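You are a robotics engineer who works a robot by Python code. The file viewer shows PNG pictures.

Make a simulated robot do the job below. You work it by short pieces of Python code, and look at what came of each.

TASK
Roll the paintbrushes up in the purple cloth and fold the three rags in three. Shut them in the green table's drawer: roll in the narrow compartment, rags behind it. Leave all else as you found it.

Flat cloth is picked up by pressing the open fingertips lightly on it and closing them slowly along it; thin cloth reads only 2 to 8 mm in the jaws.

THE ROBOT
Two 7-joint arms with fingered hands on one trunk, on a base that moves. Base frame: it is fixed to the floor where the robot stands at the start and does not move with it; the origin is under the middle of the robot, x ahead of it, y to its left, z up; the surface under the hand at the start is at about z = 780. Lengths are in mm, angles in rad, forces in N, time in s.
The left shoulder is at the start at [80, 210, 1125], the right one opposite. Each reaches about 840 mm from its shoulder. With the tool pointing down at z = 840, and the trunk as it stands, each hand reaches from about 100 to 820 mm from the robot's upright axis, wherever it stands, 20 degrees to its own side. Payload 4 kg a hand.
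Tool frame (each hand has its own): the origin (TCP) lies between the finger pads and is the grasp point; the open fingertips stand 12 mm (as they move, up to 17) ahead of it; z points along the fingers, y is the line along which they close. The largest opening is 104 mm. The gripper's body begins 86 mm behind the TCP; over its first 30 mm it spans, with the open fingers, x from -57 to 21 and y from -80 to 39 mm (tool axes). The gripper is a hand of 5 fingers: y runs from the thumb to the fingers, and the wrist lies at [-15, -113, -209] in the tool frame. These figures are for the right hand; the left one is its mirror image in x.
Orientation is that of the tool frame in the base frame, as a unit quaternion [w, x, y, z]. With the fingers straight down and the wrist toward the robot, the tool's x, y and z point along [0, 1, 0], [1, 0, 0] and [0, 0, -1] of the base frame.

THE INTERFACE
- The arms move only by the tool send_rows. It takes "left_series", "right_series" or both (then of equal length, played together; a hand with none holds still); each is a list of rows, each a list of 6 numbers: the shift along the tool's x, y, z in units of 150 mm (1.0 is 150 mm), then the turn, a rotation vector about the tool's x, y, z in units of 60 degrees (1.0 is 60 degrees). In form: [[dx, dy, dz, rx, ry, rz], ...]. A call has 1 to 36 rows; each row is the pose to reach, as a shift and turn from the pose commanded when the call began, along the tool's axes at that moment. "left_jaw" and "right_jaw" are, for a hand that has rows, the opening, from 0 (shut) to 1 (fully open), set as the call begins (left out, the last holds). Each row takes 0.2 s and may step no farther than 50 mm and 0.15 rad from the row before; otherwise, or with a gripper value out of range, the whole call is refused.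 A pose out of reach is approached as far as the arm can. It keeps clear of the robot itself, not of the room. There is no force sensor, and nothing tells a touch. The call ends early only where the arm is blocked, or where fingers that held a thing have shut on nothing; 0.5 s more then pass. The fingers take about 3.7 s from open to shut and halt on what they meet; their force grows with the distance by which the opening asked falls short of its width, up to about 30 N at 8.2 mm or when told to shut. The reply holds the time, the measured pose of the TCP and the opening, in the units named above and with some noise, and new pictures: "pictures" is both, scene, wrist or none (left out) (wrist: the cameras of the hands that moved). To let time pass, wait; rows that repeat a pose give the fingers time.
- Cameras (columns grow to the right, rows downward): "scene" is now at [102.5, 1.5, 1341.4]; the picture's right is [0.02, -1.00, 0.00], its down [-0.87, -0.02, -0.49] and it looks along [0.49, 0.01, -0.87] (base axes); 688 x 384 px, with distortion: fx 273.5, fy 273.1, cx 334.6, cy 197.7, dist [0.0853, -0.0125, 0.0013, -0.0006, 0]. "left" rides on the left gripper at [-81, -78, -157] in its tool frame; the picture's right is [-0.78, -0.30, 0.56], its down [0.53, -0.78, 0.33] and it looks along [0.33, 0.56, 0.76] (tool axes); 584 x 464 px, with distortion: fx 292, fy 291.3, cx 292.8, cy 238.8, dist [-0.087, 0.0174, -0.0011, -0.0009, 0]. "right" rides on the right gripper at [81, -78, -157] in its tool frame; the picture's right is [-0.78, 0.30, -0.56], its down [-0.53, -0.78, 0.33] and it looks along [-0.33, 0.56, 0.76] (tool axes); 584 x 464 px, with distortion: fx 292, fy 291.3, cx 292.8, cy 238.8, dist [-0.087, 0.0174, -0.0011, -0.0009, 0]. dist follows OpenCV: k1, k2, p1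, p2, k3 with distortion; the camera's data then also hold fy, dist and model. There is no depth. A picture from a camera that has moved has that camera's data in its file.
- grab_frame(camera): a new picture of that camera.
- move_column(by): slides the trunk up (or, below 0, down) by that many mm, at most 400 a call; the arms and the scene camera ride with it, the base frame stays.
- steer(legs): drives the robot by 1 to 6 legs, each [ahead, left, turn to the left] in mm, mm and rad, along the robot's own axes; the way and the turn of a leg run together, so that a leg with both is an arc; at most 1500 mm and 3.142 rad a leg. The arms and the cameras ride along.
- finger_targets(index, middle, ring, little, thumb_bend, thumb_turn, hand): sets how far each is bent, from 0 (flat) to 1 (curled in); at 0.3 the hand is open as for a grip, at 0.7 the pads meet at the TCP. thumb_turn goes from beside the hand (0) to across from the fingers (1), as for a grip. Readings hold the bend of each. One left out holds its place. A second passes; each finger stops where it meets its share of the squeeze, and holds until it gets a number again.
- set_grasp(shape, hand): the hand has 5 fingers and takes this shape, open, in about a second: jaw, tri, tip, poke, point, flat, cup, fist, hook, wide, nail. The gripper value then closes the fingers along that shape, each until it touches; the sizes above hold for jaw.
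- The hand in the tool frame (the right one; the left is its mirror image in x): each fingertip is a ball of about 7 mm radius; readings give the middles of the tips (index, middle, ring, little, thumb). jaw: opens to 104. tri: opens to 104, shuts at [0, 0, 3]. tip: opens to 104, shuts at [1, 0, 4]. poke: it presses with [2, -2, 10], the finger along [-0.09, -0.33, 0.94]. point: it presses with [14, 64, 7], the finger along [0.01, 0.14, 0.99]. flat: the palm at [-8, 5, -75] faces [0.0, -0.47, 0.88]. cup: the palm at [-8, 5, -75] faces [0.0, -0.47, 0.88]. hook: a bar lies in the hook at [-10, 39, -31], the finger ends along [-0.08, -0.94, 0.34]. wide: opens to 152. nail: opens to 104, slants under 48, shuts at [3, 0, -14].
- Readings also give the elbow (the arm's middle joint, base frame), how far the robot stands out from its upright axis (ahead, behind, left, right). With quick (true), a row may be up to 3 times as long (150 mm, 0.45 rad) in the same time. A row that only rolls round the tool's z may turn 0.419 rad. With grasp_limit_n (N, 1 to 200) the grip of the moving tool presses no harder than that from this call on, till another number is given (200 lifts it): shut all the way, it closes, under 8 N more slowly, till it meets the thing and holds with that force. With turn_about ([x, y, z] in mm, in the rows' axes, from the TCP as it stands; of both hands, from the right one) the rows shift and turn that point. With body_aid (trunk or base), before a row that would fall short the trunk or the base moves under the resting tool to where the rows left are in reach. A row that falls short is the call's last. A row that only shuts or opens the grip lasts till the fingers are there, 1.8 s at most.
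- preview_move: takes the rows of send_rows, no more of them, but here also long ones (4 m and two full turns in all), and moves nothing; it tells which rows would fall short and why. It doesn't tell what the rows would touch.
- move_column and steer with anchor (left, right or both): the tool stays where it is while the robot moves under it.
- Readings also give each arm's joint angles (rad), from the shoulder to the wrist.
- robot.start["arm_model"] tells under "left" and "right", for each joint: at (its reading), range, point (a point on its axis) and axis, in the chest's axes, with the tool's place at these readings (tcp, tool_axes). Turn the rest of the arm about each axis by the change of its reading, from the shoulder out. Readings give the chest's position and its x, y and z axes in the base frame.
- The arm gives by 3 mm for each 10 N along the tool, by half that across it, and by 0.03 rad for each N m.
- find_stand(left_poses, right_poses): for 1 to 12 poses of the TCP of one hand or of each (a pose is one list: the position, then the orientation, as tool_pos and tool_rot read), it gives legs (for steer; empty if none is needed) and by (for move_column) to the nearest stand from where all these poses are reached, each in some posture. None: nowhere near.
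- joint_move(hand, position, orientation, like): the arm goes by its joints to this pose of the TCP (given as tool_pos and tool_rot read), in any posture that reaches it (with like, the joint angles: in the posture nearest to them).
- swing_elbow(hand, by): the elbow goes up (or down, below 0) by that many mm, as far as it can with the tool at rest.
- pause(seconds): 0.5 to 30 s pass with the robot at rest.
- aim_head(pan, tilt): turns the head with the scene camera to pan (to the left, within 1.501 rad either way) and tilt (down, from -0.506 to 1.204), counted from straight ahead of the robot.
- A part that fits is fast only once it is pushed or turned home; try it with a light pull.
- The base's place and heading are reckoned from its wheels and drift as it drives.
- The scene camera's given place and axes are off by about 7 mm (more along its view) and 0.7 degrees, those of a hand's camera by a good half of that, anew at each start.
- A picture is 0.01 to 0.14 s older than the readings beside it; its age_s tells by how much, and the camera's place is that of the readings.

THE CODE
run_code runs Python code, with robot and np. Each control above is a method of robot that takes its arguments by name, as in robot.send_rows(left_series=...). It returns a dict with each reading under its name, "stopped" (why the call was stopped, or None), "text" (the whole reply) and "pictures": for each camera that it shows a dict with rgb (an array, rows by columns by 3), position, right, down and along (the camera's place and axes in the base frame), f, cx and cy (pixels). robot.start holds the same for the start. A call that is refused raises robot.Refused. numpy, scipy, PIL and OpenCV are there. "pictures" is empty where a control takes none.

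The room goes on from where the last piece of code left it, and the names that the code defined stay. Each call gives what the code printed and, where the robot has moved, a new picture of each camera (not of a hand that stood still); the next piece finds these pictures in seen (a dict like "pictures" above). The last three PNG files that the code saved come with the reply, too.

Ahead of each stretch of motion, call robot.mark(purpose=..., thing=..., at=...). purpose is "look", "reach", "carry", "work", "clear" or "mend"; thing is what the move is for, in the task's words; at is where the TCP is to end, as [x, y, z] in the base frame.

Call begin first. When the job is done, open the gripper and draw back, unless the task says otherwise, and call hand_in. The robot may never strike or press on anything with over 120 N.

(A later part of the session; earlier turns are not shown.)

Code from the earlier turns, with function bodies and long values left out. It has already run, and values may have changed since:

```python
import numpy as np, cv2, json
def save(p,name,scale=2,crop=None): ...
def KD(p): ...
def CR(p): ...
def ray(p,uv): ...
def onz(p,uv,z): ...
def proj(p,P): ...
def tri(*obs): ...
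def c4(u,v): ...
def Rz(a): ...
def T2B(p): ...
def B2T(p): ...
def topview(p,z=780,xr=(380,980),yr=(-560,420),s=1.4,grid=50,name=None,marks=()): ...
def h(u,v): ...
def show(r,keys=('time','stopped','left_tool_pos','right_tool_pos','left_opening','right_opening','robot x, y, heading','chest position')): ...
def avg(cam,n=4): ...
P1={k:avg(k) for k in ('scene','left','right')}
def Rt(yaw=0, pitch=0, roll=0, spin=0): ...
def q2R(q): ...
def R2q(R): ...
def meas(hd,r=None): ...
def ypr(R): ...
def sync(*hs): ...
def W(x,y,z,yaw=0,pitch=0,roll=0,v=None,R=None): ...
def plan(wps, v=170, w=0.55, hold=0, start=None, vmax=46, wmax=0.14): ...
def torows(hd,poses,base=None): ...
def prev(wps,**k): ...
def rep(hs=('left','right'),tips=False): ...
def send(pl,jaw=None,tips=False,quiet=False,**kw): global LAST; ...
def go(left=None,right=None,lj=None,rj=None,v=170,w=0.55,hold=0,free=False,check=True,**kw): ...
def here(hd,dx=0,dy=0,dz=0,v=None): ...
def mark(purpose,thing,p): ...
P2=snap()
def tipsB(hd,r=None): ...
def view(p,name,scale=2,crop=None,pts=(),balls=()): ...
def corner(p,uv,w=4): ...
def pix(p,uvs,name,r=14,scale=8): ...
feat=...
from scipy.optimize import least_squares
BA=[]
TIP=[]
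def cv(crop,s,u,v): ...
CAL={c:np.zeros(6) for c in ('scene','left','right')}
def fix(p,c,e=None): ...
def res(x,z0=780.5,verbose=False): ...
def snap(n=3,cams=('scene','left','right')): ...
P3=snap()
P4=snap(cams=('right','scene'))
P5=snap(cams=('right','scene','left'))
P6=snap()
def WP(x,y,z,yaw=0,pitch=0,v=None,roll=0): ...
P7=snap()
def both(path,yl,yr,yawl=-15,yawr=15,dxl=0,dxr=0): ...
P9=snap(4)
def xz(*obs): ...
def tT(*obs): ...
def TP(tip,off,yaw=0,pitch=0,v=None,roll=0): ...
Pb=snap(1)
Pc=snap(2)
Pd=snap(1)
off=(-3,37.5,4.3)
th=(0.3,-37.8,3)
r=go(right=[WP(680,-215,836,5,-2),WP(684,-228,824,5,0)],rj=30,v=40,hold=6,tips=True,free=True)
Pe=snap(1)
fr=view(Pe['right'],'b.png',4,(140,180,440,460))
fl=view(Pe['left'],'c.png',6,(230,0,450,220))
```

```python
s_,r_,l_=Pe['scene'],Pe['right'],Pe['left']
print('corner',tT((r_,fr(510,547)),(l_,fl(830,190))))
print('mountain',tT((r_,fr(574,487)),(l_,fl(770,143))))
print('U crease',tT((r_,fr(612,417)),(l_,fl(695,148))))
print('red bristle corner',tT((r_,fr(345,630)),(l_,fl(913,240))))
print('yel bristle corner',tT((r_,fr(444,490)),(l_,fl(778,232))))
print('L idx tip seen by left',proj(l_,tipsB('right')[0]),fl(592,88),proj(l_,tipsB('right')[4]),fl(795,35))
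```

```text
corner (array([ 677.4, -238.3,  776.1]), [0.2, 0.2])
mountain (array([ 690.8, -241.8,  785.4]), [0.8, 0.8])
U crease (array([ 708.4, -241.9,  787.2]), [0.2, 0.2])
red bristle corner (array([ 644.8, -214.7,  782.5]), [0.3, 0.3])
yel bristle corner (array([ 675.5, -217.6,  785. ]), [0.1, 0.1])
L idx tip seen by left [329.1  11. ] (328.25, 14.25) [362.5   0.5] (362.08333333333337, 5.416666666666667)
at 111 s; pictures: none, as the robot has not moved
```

```python
PS={'1':{c:fix(P1[c],c) for c in P1},'2':{c:fix(P2[c],c) for c in P2},'3':P3,'4':P4,'5':P5,'6':P6,'7':P7,'b':Pb,'c':Pc,'d':Pd,'e':Pe,'9':P9}
X,e=tri((PS['1']['left'],(366.3,247.5)),(PS['2']['left'],(310,169.2)),(Pb['right'],(171.5,169)),(Pb['left'],(370,215))); print(B2T(X),e); gd=B2T(X)
X,e=tri((PS['1']['left'],(308,285)),(Pb['right'],(29.5,83)),(Pb['left'],(320,288.5))); print(B2T(X),e); bd=B2T(X)
X,e=tri((PS['1']['right'],(219,273.5)),(P4['right'],(124,238)),(P6['left'],(409,104)),(P6['right'],(234,168.5))); print(B2T(X),e); ot=B2T(X)
F2={'FL':([756,-5.2,781.5],'1234567'),'FR':([753.7,-244.5,781.5],'1234567'),'NL':([513,0,781.5],'123456'),'NR':([511,-240,781.5],'123456'),'NLc':([514,-5,781.5],'cd'),'NRc':([518,-242,781.5],'cd'),'NLe':([514,-5,781.5],'e'),'NRe':([521,-240,781.5],'e'),'gd':(gd,'123567bce9'),'bd':(bd,'123567bce9'),'ot':(ot,'1234567bce9')}
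OB2=[]
for f,(X,ss) in F2.items():
    for s in ss:
        for c in ('left','right'):
            if c not in PS[s] or (s=='5' and c=='left'): continue
            p=PS[s][c]; uv=proj(p,T2B(X))
            if 5<uv[0]<579 and 5<uv[1]<459:
                u,v=uv.round().astype(int); patch=p['rgb'][max(v-5,0):v+6,max(u-5,0):u+6].astype(float)
                if np.percentile(patch.max(2)-patch.min(2),70)>45: OB2.append([f,s,c,uv])
print(len(OB2))
pix(None,[(PS[s][c],uv,f'{i} {f} {s} {c}') for i,(f,s,c,uv) in enumerate(OB2)][:36],'a.png')
if len(OB2)>36: pix(None,[(PS[s][c],uv,f'{i} {f} {s} {c}') for i,(f,s,c,uv) in enumerate(OB2)][36:],'b.png')
```

```text
[610.7  88.5 796.5] [1.6, 0.5, 1.3, 0.9]
[605.  172.4 801.2] [1.6, 1.1, 0.9]
[ 769.5 -273.8  794.1] [1.1, 2.2, 1.1, 2.4]
15
at 111 s; pictures: a.png
```

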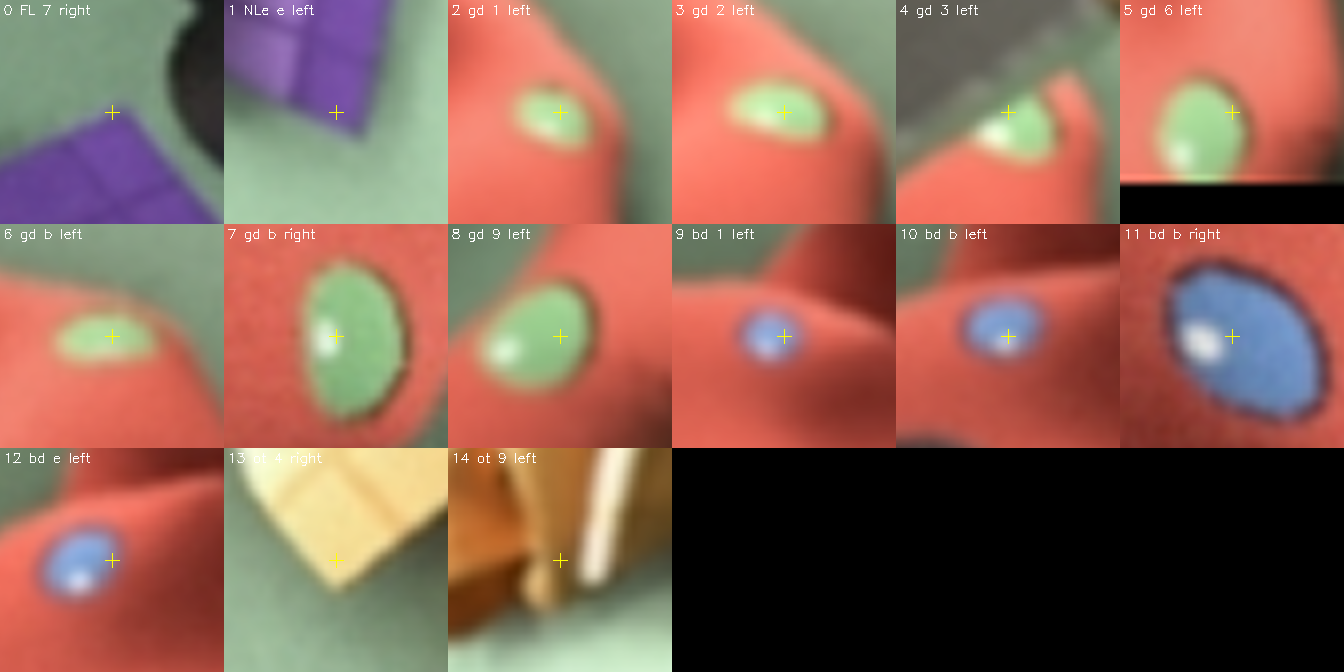

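```python
OB2=[]
for f,(X,ss) in F2.items():
    for s in ss:
        for c in ('left','right'):
            if c not in PS[s] or (s=='5' and c=='left'): continue
            p=PS[s][c]; uv=proj(p,T2B(X))
            if 5<uv[0]<579 and 5<uv[1]<459:
                u,v=uv.round().astype(int); patch=p['rgb'][max(v-5,0):v+6,max(u-5,0):u+6].astype(float)
                if np.percentile(patch.max(2)-patch.min(2),92)>38: OB2.append([f,s,c,uv])
print(len(OB2))
pix(None,[(PS[s][c],uv,f'{i} {f} {s} {c}') for i,(f,s,c,uv) in enumerate(OB2)][:48],'a.png')
```

```text
44
at 111 s; pictures: a.png
```

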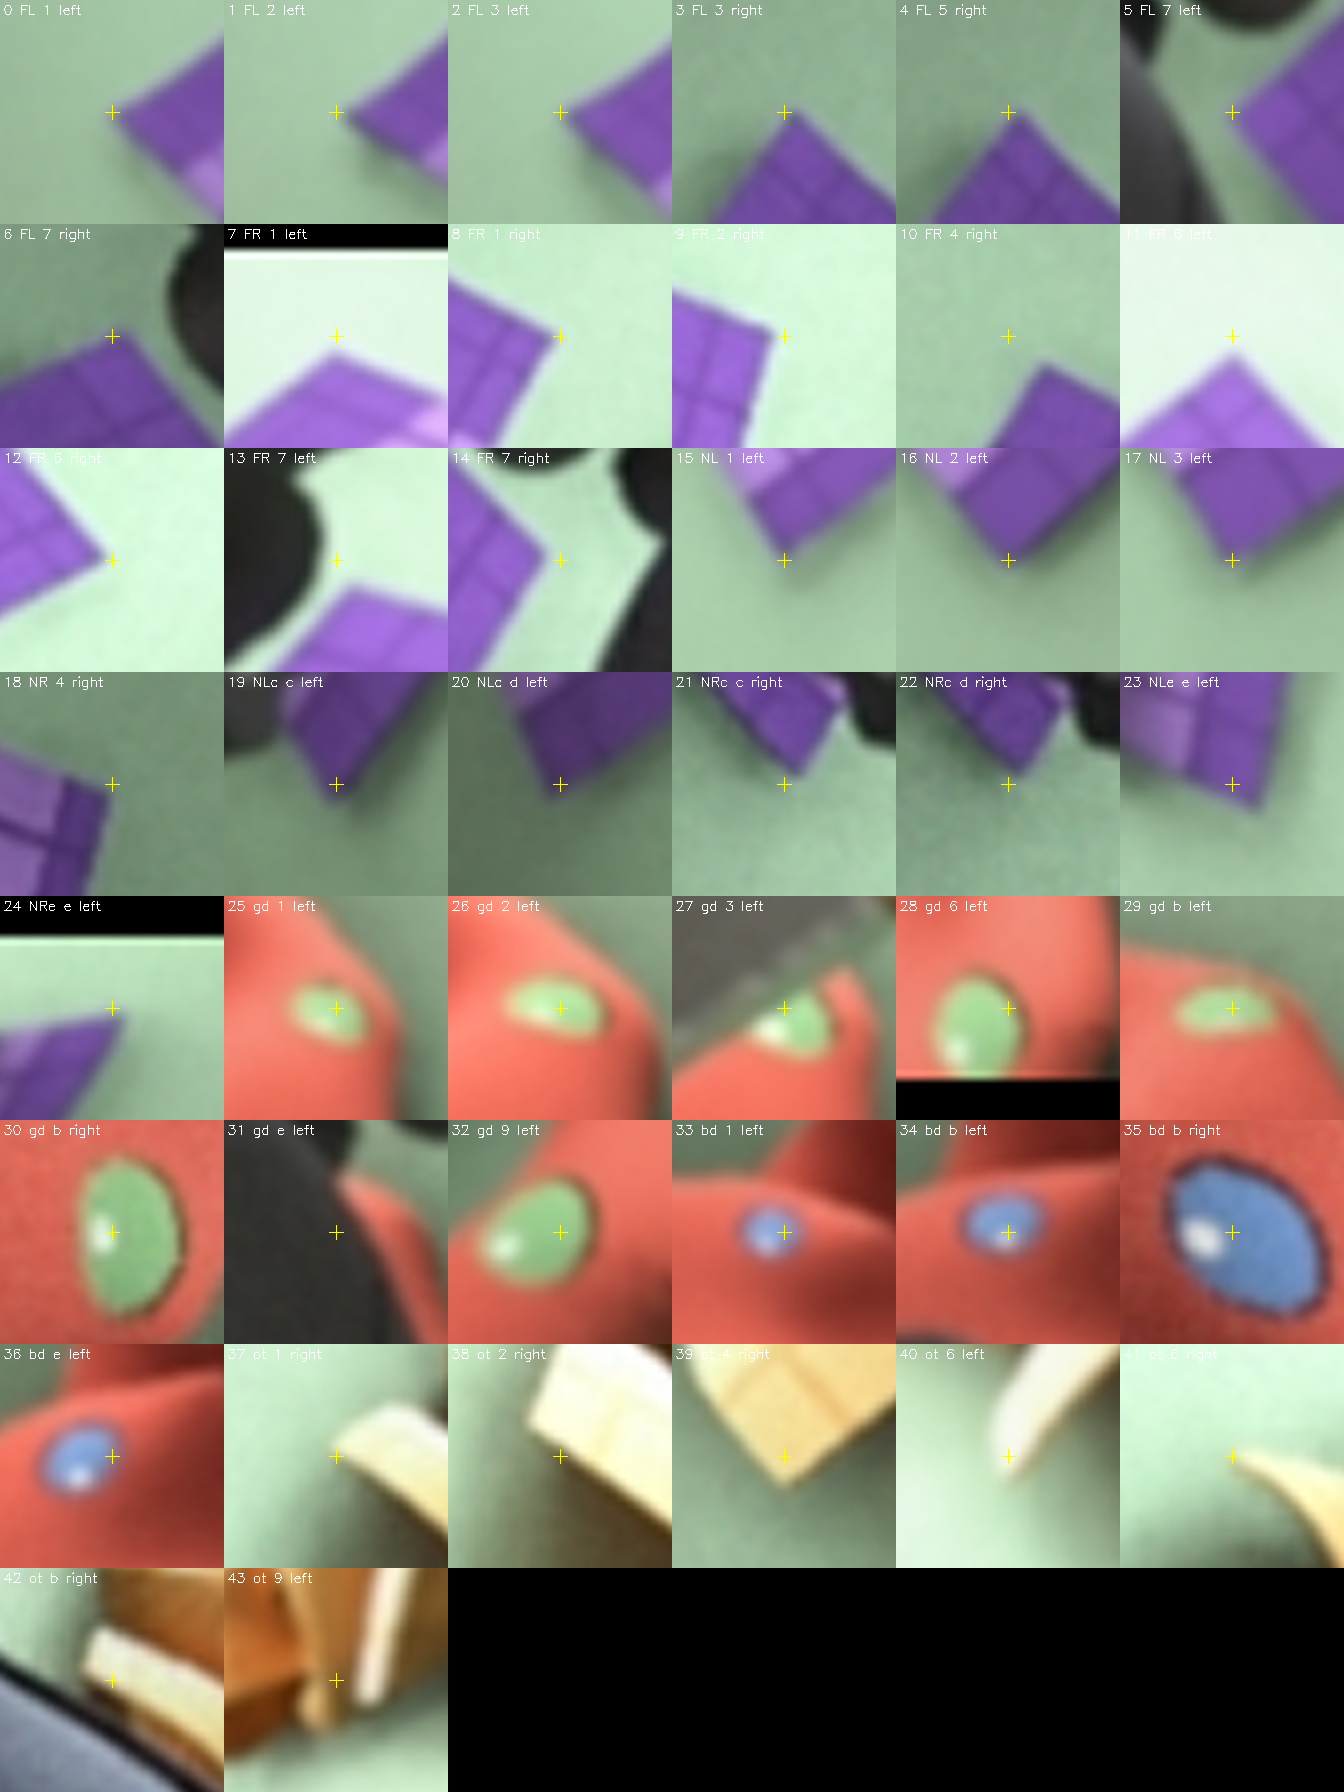

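```python
clk2={0:(111,118),1:(340,116),2:(561,117),3:(793,106),4:(1018,106),5:(1228,118),6:(123,323),7:(335,351),8:(557,339),9:(775,331),10:(1044,361),11:(1235,352),12:(107,558),13:(353,583),14:(548,557),15:(782,561),16:(1007,570),17:(1228,567),18:(111,793),25:(329,1015),26:(555,1006),28:(980,1033),29:(1225,1010),30:(130,1236),32:(537,1233),33:(771,1231),34:(1003,1223),35:(1246,1240),36:(82,1460),37:(331,1447),38:(526,1422),39:(785,1489),40:(1003,1480),41:(1228,1454),42:(82,1670),43:(366,1705)}
B2=[]
for i,(u,v) in clk2.items():
    f,s,c,uv=OB2[i]; B2.append((f,c,PS[s][c],uv+(np.array([u-224*(i%6)-112,v-224*(i//6)-112]))/8,0.7))
for f,s,c,p,uv in BA:
    if c=='scene' and s!='0': B2.append((f,c,fix(p,c),uv,0.5))
# stereo pairs of the last view (free points) and the right fingertips seen by the left camera
for n,(a,b) in enumerate([((345,630),(913,240)),((444,490),(778,232)),((612,417),(695,148))]):
    B2.append(('e%d'%n,'right',r_,np.array(fr(*a)),1.2)); B2.append(('e%d'%n,'left',l_,np.array(fl(*b)),1.2))
init={k:np.array(v[0],float) for k,v in F2.items()}; init.update({k:np.array(feat[k],float) for k in ('tFL','tFR')}); init.update(e0=np.array([645,-215,789.]),e1=np.array([675,-217,790.]),e2=np.array([708,-242,790.]))
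nm2=sorted({b[0] for b in B2}); zpri={'FL':(782,1.0),'FR':(782,1.0),'NL':(782.5,1.5),'NR':(782.5,1.5),'tFL':(780,.3),'tFR':(780,.3),'e0':(789.5,2),'e1':(790,2)}
TIP2=[(c,fix(p,c),X,uv) for c,p,X,uv in TIP]+[('left',l_,tipsB('right')[0],np.array(fl(592,85)))]
def res2(x):
    E=dict(zip(('scene','left','right'),x[:18].reshape(3,6))); F=dict(zip(nm2,x[18:].reshape(-1,3))); o=[]
    for f,c,p,uv,sg in B2: o+=list((proj(fix(p,c,E[c]),T2B(F[f]))-uv)/sg)
    for c,p,X,uv in TIP2: o+=list((proj(fix(p,c,E[c]),X)-uv)/2.5)
    for f,(z,sg) in zpri.items(): o.append((F[f][2]-z)/sg)
    o+=list((E['scene']+CAL['scene'])/[5,5,7,10,10,10])+list((E['left']+CAL['left'])/[3,3,4,6,6,6])+list((E['right']+CAL['right'])/[3,3,4,6,6,6])
    return np.array(o)
sol=least_squares(res2,np.r_[np.zeros(18),np.ravel([init[n] for n in nm2])],loss='soft_l1'); x=sol.x
print(x[:18].reshape(3,6)); print({k:v for k,v in zip(nm2,x[18:].reshape(-1,3))}); print(np.sqrt(np.mean(sol.fun**2)))
print([(b[0],b[1][0],np.round(e*b[4],1).tolist()) for b,e in zip(B2,sol.fun[:2*len(B2)].reshape(-1,2)) if np.abs(e).max()>1.5])
print(sol.fun[2*len(B2):2*len(B2)+14]*2.5)
dE=dict(zip(('scene','left','right'),x[:18].reshape(3,6)))
```

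```text
[[ 0.6  0.5  1.1 -1.6  2.4 -5.4]
 [-0.9  0.5  0.8 -4.  -1.3  2.3]
 [-0.8 -1.9 -2.6  6.7 -1.3  0.7]]
{'FL': array([755.9,  -4.5, 782.9]), 'FR': array([ 752.3, -243.2,  781.9]), 'NL': array([513.7,   0.9, 781.6]), 'NR': array([ 510.2, -237.5,  782.4]), 'bd': array([603.5, 170.4, 807.6]), 'e0': array([ 642.6, -211.7,  787.8]), 'e1': array([ 673.2, -215.2,  789.3]), 'e2': array([ 706.3, -239.8,  790.4]), 'gd': array([610.6,  88.9, 798.8]), 'ot': array([ 770.2, -272.2,  791.8]), 'tFL': array([896.7, 308.5, 780. ]), 'tFR': array([ 901.1, -508.5,  780. ])}
0.6458666490121099
[('FL', 'r', [0.1, 1.3]), ('ot', 'l', [-3.1, 1.1])]
[ 0.4 -0.   1.   0.5 -1.   1.   0.9 -0.2  0.1  0.   0.6  2.6  1.7 -1.8]
at 111 s; pictures: none, as the robot has not moved
```

```python
for c in CAL: CAL[c]=CAL[c]+dE[c]
r=go(right=[WP(681.5,-229,805,5,-3),WP(681.5,-229,793.8,5,-3,v=25)],rj=20,v=50,hold=1,tips=True)
r=go(right=[here('right',dx=2)],rj=0,hold=4,tips=True,grasp_limit_n=10)
mark('work','purple cloth: flap over the paintbrushes',[650,-231,808])
r=go(right=[WP(681,-230,808,5,-5),WP(668,-231,815,5,-12),WP(654,-232,808,5,-18)],v=35,tips=True)
Pe=snap(1)
fr=view(Pe['right'],'b.png',3,(0,60,400,420))
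fl=view(Pe['left'],'c.png',6,(230,0,450,220))
```

```text
t=112.7 
  right pos [ 682.1 -229.1  793.7] ypr [ 4.8 -3.2 -0.5] err [ 0.6 -0.1 -0.1] open 20.9 q [-0.21, 0.14, 0.01, 1.61, -0.1, -1.05, 0.13] elbow [ 271. -312.  925.]
    tips [[-0.3, 16.5, 4.0], [-8.7, -3.6, -47.2], [-25.3, -7.7, -54.5], [-36.7, -8.0, -61.0], [0.1, -17.4, 2.6]] bend [0.62, 0.93, 0.95, 0.96, 0.62, 1.0]
t=114.2 
  right pos [ 684.2 -229.1  794.3] ypr [ 4.8 -3.2 -0.5] err [ 0.7 -0.1  0.5] open 0.0 q [-0.21, 0.14, 0.01, 1.6, -0.1, -1.05, 0.13] elbow [ 273. -311.  925.]
    tips [[1.8, 5.1, 4.2], [-8.7, -3.6, -47.2], [-25.3, -7.7, -54.5], [-36.7, -8.0, -61.0], [-0.3, -8.1, 4.1]] bend [0.69, 0.93, 0.95, 0.96, 0.7, 1.0]
t=116.1 
  right pos [ 654.8 -232.   807.5] ypr [  5.  -18.   -1.6] err [ 0.8  0.  -0.5] open 0.0 q [-0.23, -0.13, -0.02, 1.78, -0.24, -0.71, 0.26] elbow [ 194. -330.  930.]
    tips [[1.8, 5.1, 4.2], [-9.5, -4.7, -50.3], [-25.3, -7.7, -58.8], [-36.2, -7.9, -64.0], [-1.3, -6.3, 3.1]] bend [0.7, 0.95, 0.97, 0.98, 0.7, 1.0]
at 116 s; pictures: scene, right, b.png, c.png
```

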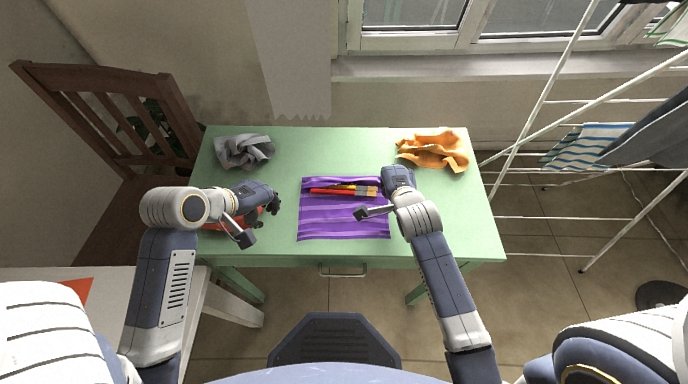

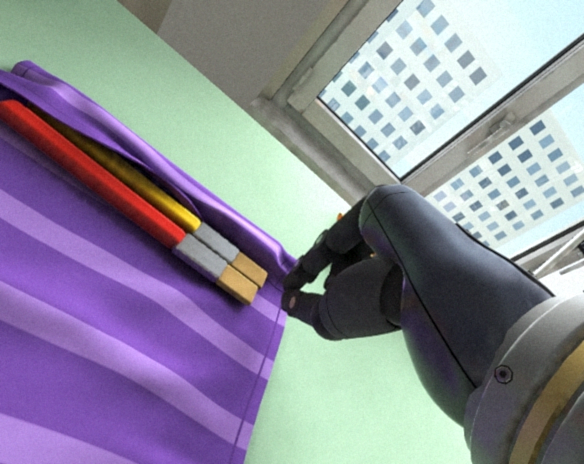

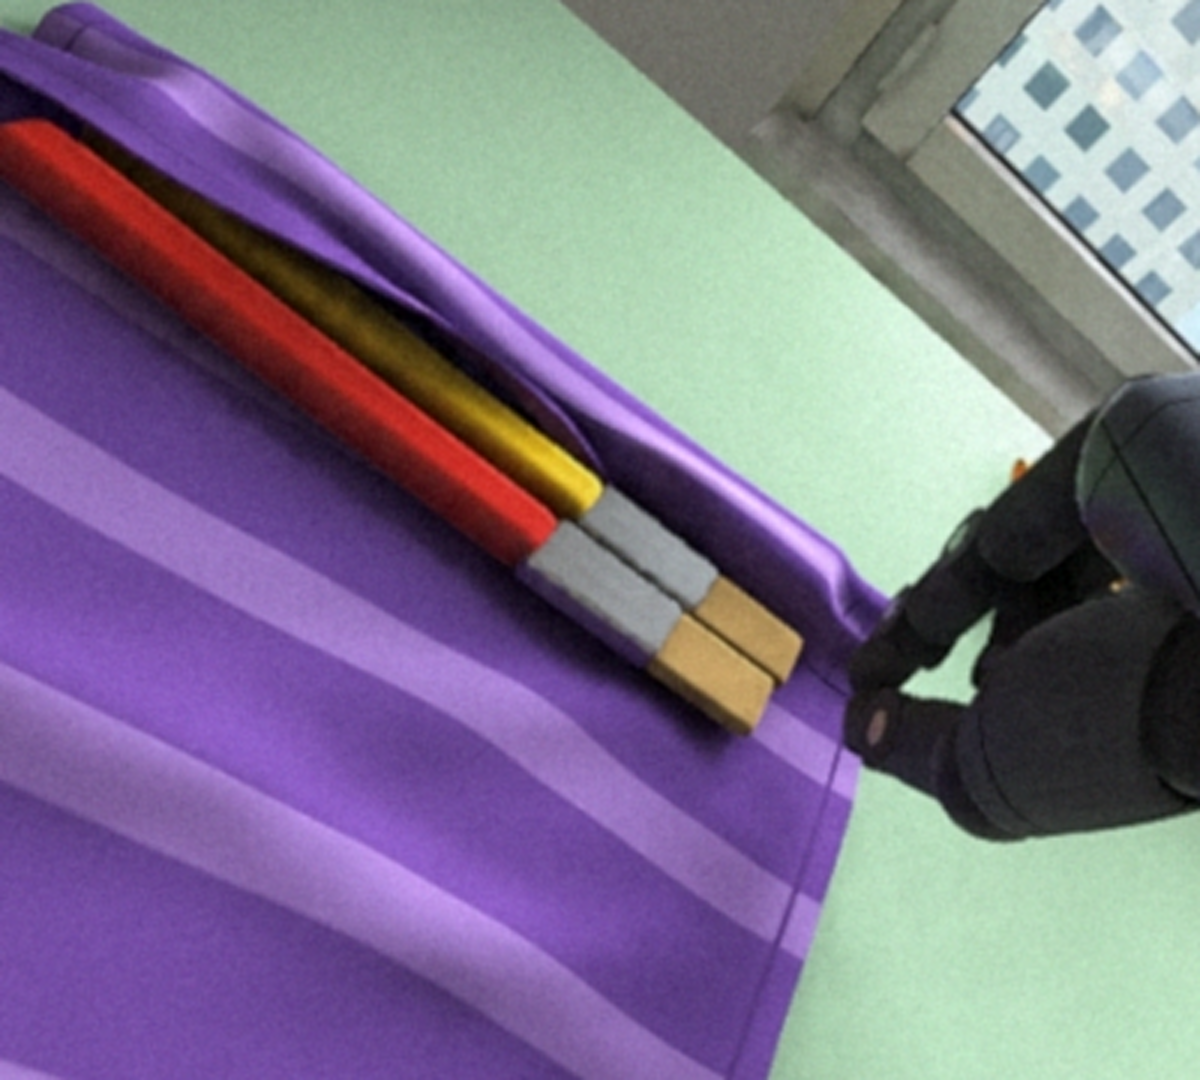

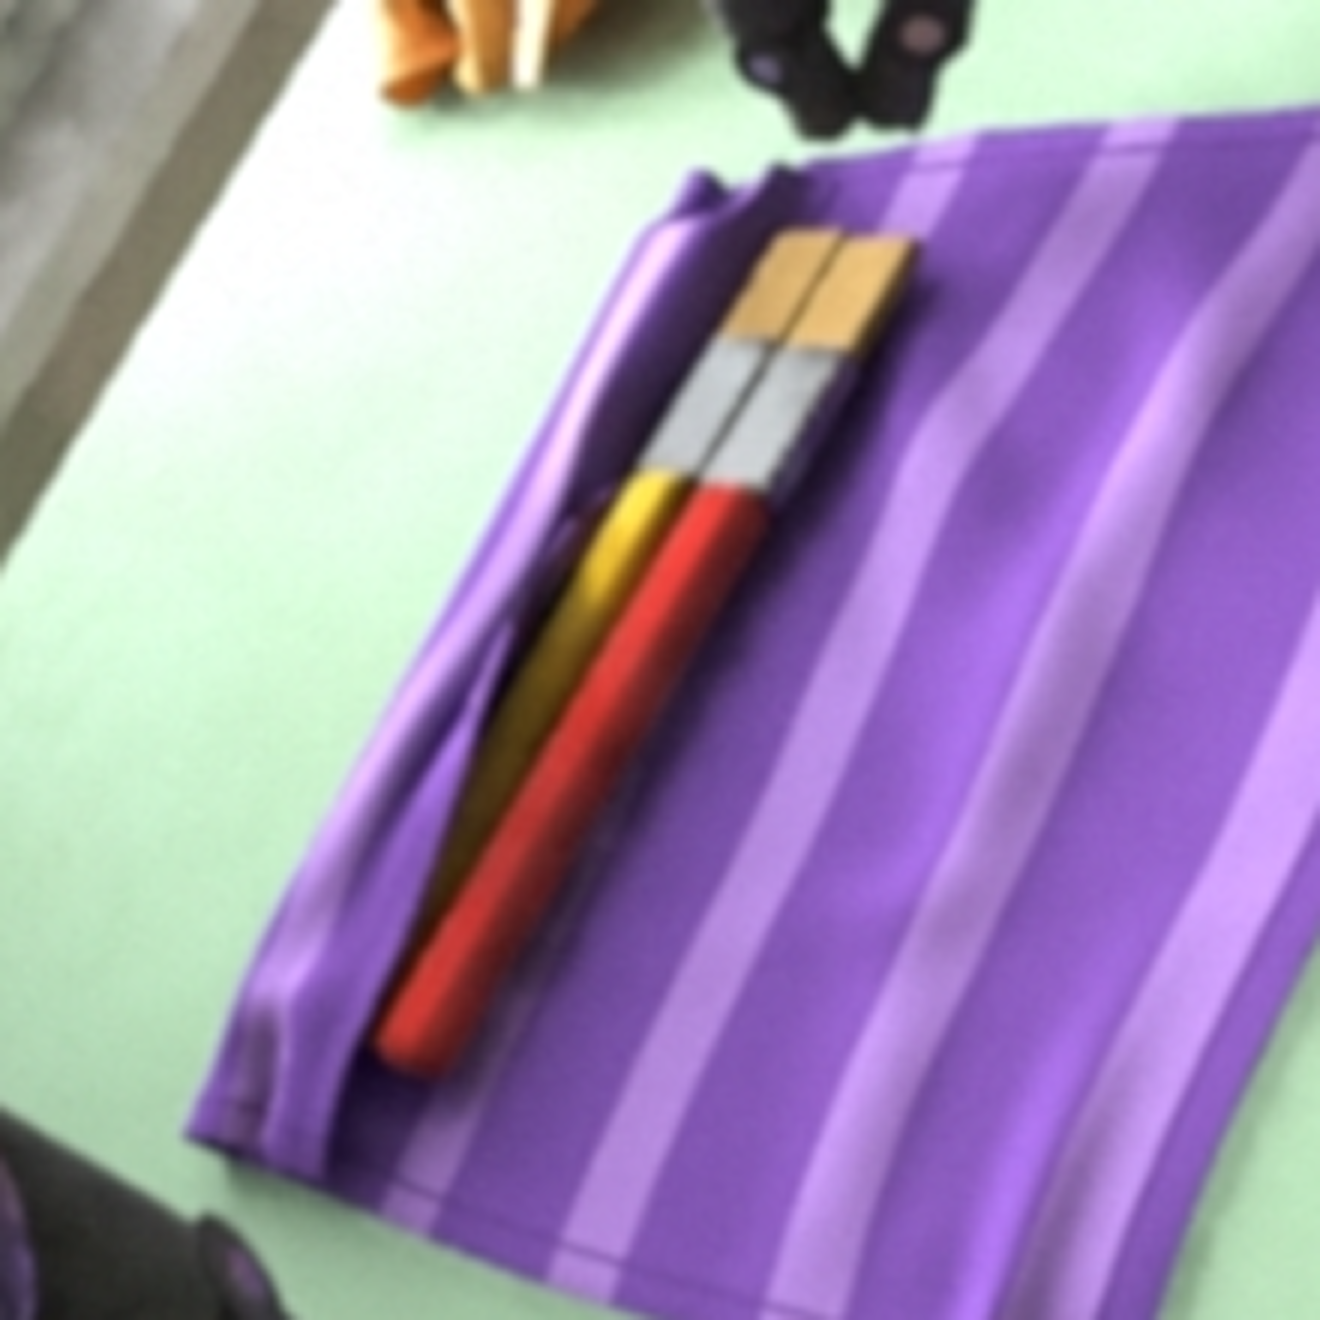

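```python
def dens(pl,n=200):
    pl=np.array(pl,float); s=np.r_[0,np.cumsum(np.linalg.norm(np.diff(pl,axis=0),axis=1))]; t=np.linspace(0,s[-1],n)
    return np.c_[np.interp(t,s,pl[:,0]),np.interp(t,s,pl[:,1])]
def curve3(pa,A,pb,B):
    B=dens(B,400); db=ray(pb,B); out=[]
    for uv in A:
        da=ray(pa,uv)[0]; n=np.cross(pb['position']-pa['position'],da); n/=np.linalg.norm(n); e=db@n
        k=np.where(e[:-1]*e[1:]<=0)[0]
        out.append([tT((pa,uv),(pb,B[j]))[0] for j in k])
    return out
Pe=snap(3,('left','right')); r_,l_=Pe['right'],Pe['left']
A=[fr(*u) for u in [(0,75),(80,130),(200,200),(330,262),(430,312),(500,370),(560,420),(603,470)]]
B=[fl(*u) for u in [(325,1170),(345,1070),(400,960),(445,830),(470,720),(505,630),(550,545),(585,505)]]
for c in curve3(r_,A,l_,B): print(c)
A=[fr(*u) for u in [(180,95),(300,180),(420,275),(520,350),(620,420),(720,480),(820,555)]]
B=[fl(*u) for u in [(280,990),(340,860),(410,730),(500,580),(560,460),(600,340),(660,225)]]
print('stripe');
for c in curve3(r_,A,l_,B): print(c)
fr=view(r_,'b.png',6,(60,110,300,310)); fl=view(l_,'c.png',8,(260,20,400,200))
```

```text
[array([663.9, -19.9, 790.2])]
[array([678. , -24.7, 777.1])]
[array([668. , -58.8, 791.6])]
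[array([670.9, -85.1, 796.8])]
[array([ 669.4, -107.3,  803.8]), array([ 649.1, -113.6,  821.6])]
[array([ 699.2, -119.2,  776.6]), array([ 661.1, -126.4,  810.2])]
[array([ 739.4, -134.7,  739.8]), array([ 673.1, -140.1,  798.5])]
[array([ 815.1, -155.3,  664.4])]
stripe
[]
[array([703.1, -57.3, 782.6])]
[array([752. , -74.5, 741.4])]
[array([ 794.9, -103.7,  706.5])]
[array([ 684. , -150. ,  799.9])]
[array([ 697.1, -178.1,  793.5])]
[array([ 744.7, -226.6,  756.4])]
at 116 s; pictures: b.png, c.png
```

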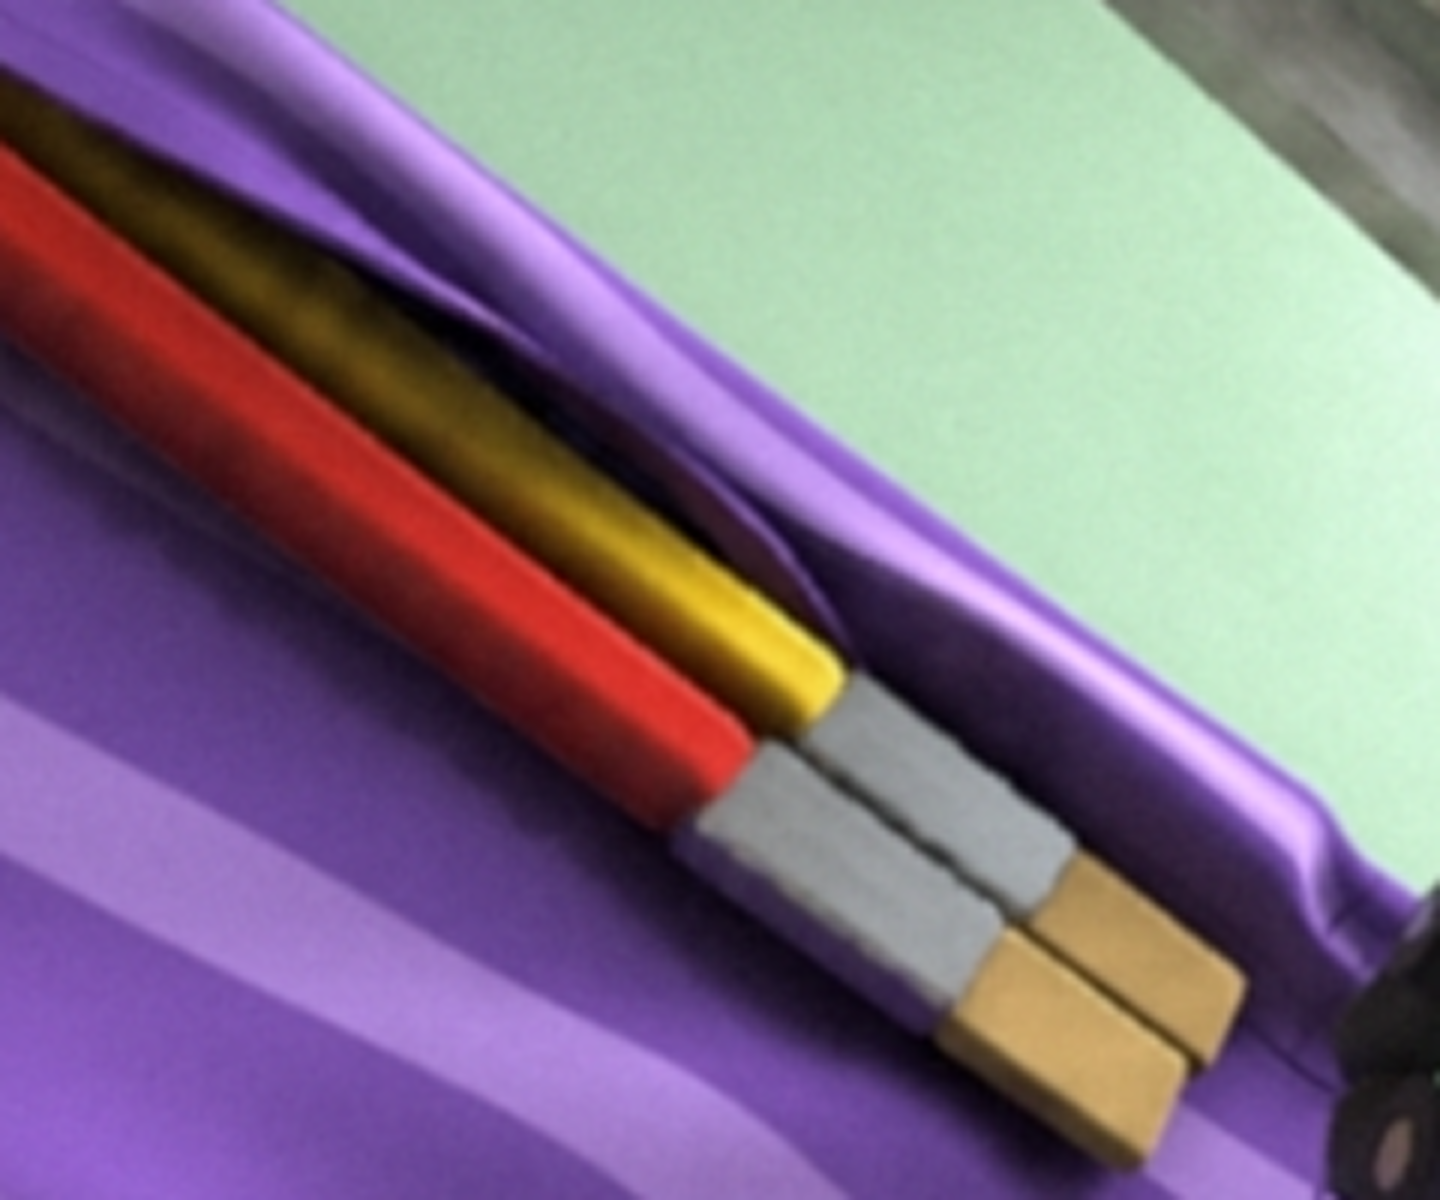

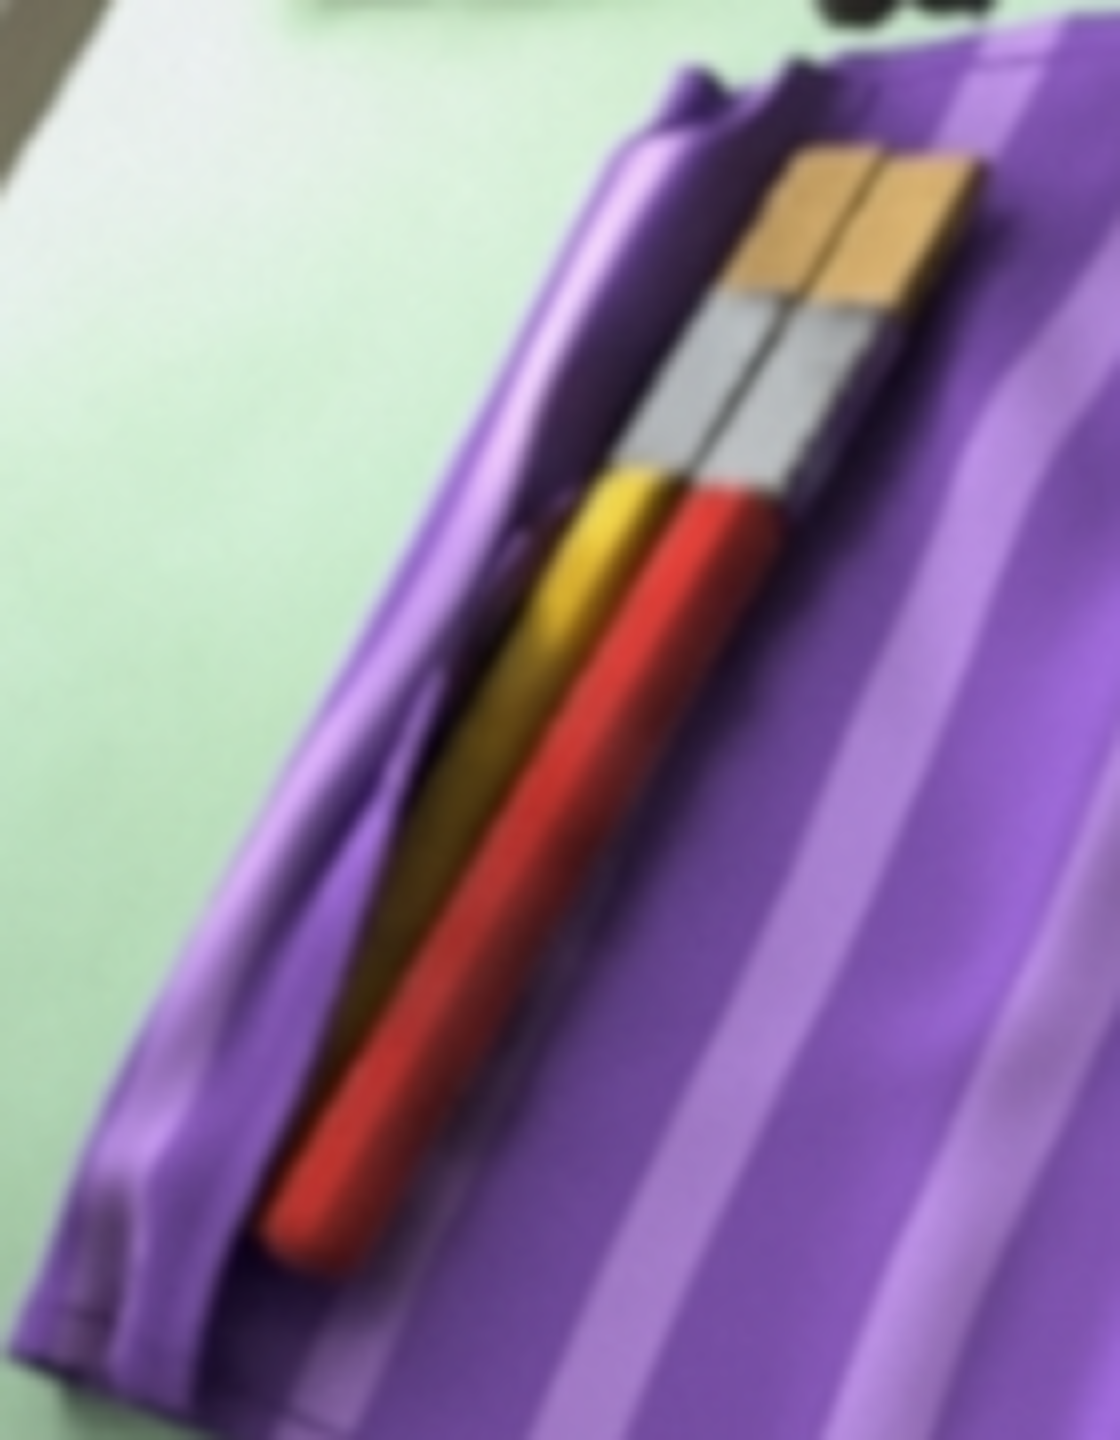

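```python
def two(T,I,y,yaw=0,v=None):
    # pose that puts thumb tip at T=(x,z) and finger tip at I=(x,z); returns waypoint and opening
    T=np.array(T,float);I=np.array(I,float);d=I-T;pitch=-np.degrees(np.arctan2(d[1],d[0]));m=(T+I)/2
    return TP((m[0],y,m[1]),(0,-0.5,3.6),yaw,pitch,v),np.linalg.norm(d)-15
T=(634.5,789.8)
q,o=two(T,(688,799.8),-178); print(o)
up=dict(q,p=q['p']+[0,0,16]);
r=go(right=[WP(660,-215,820,3,-15),up,dict(q,v=25)],rj=o,v=50,hold=1,tips=True)
path=[two((635.5,789.8),(x,799.8),-178) for x in (683,677.5,672,666,660,654)]
r=send({'right':[(q['p'],q['R']) for q,o in path]+[(path[-1][0]['p'],path[-1][0]['R'])]},dict(right=path[-1][1]),tips=True,grasp_limit_n=20)
Pe=snap(1)
fr=view(Pe['right'],'b.png',3,(0,60,400,420))
fl=view(Pe['left'],'c.png',6,(230,0,450,220))
```

```text
39.42655601817921
t=118.5 
  right pos [ 662.1 -178.3  798.7] ypr [ -0.1 -11.   -0.2] err [ 1.  -0.3  0.3] open 41.0 q [-0.32, 0.04, -0.13, 1.66, -0.4, -0.96, 0.56] elbow [ 244. -321.  924.]
    tips [[-0.2, 27.0, 3.9], [-9.2, -4.8, -47.2], [-25.4, -7.0, -56.0], [-35.8, -7.9, -62.4], [-0.8, -28.6, 3.1]] bend [0.54, 0.93, 0.95, 0.96, 0.54, 1.0]
t=120.7 
  right pos [ 643.6 -177.   803.4] ypr [ -0.2 -29.    0. ] err [0.1 1.  5.2] open 7.2 q [-0.34, -0.18, -0.19, 1.68, -0.96, -0.62, 1.06] elbow [ 184. -344.  933.]
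    tips [[2.1, 2.7, 1.2], [-8.9, -2.9, -58.7], [-25.7, -4.7, -65.6], [-36.8, -5.5, -70.5], [-5.1, -9.0, -0.4]] bend [0.72, 1.0, 1.0, 1.0, 0.66, 1.0]
at 122 s; pictures: scene, right, b.png, c.png
```

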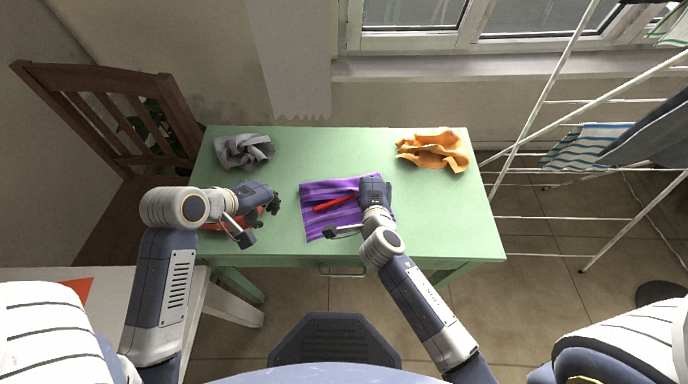

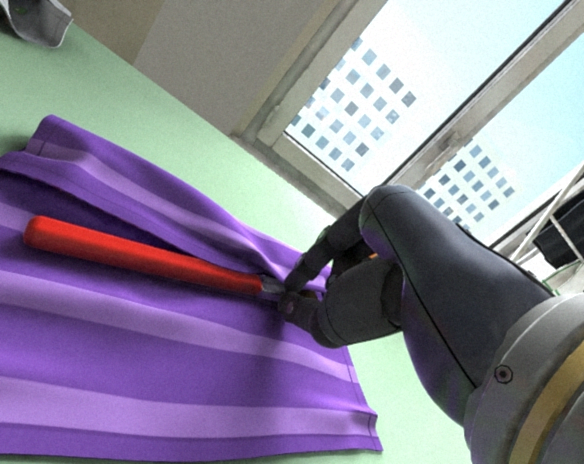

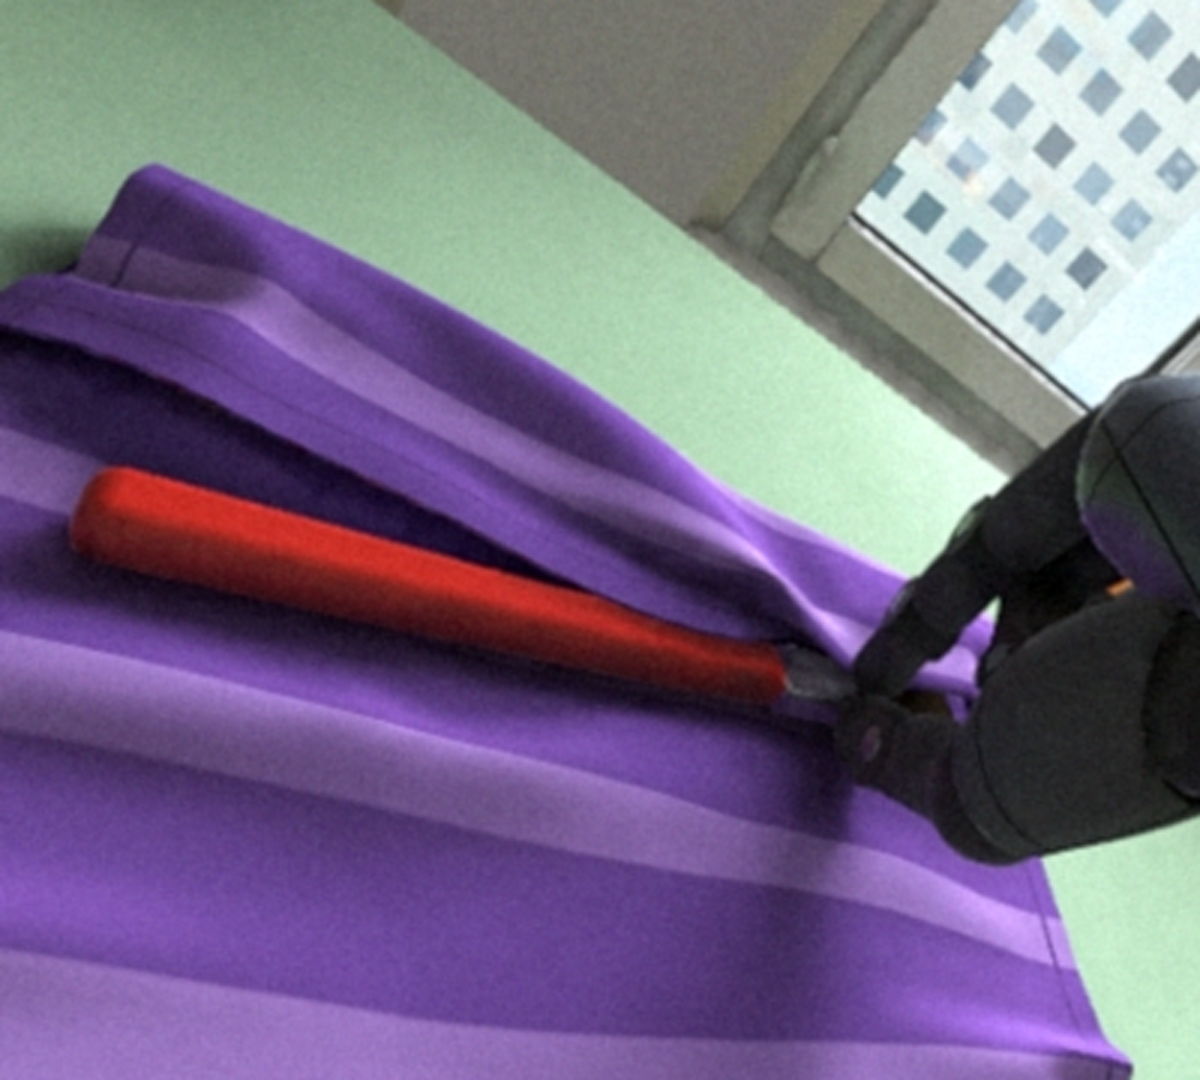

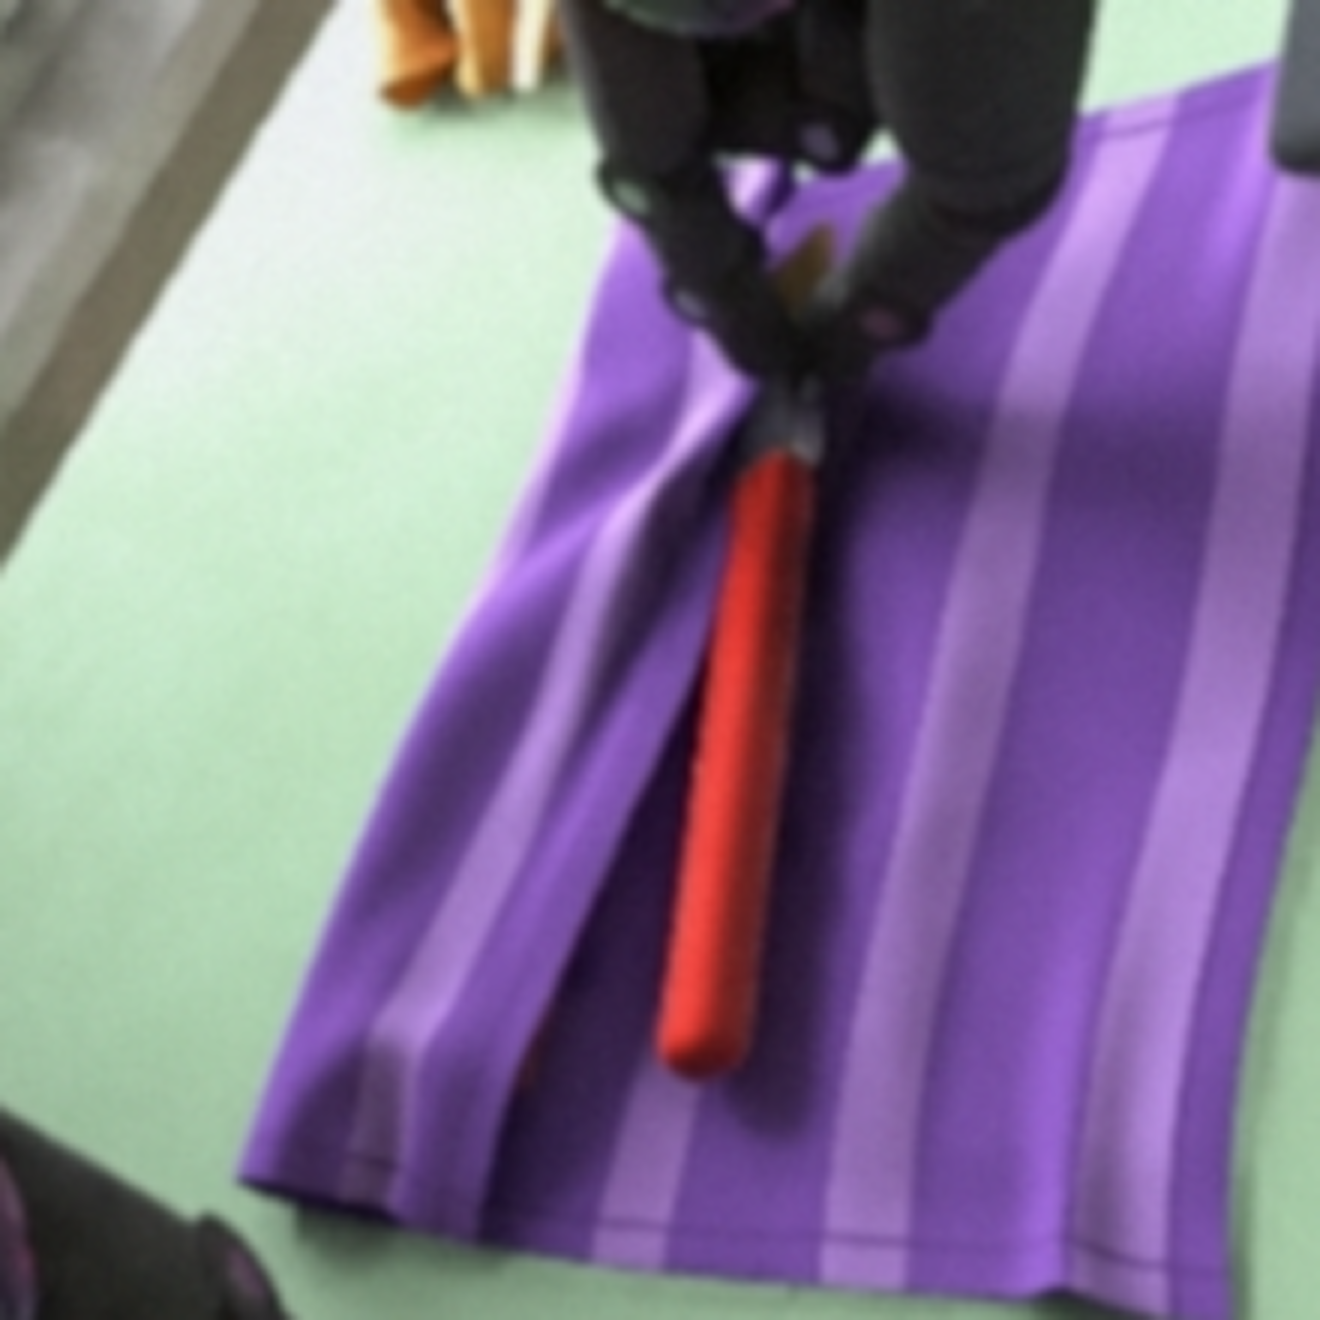

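```python
mark('mend','purple cloth and red paintbrush',[630,-215,850])
r=go(right=[here('right',dz=8,v=25),WP(640,-185,825,5,-20),WP(630,-215,850,12,-5)],rj=26,v=70,tips=True,free=True)
Pe=snap(1)
_=topview(Pe['right'],z=786,xr=(480,760),yr=(-300,40),s=3.5,grid=20,name='a.png')
_=topview(Pe['left'],z=786,xr=(480,760),yr=(-300,40),s=3.5,grid=20,name='b.png')
fl=view(Pe['left'],'c.png',5,(230,0,534,270))
```

```text
t=123.9 
  right pos [ 630.  -214.9  849.8] ypr [11.8 -5.3 -1. ] err [ 0.   0.1 -0.2] open 27.7 q [-0.26, 0.02, 0.02, 1.92, -0.04, -1.19, 0.04] elbow [ 236. -320.  924.]
    tips [[-0.1, 20.4, 3.5], [-8.5, -3.8, -47.4], [-24.3, -7.1, -55.4], [-36.5, -7.4, -62.5], [0.4, -21.3, 2.7]] bend [0.59, 0.93, 0.95, 0.96, 0.6, 1.0]
at 124 s; pictures: scene, right, a.png, b.png, c.png
```

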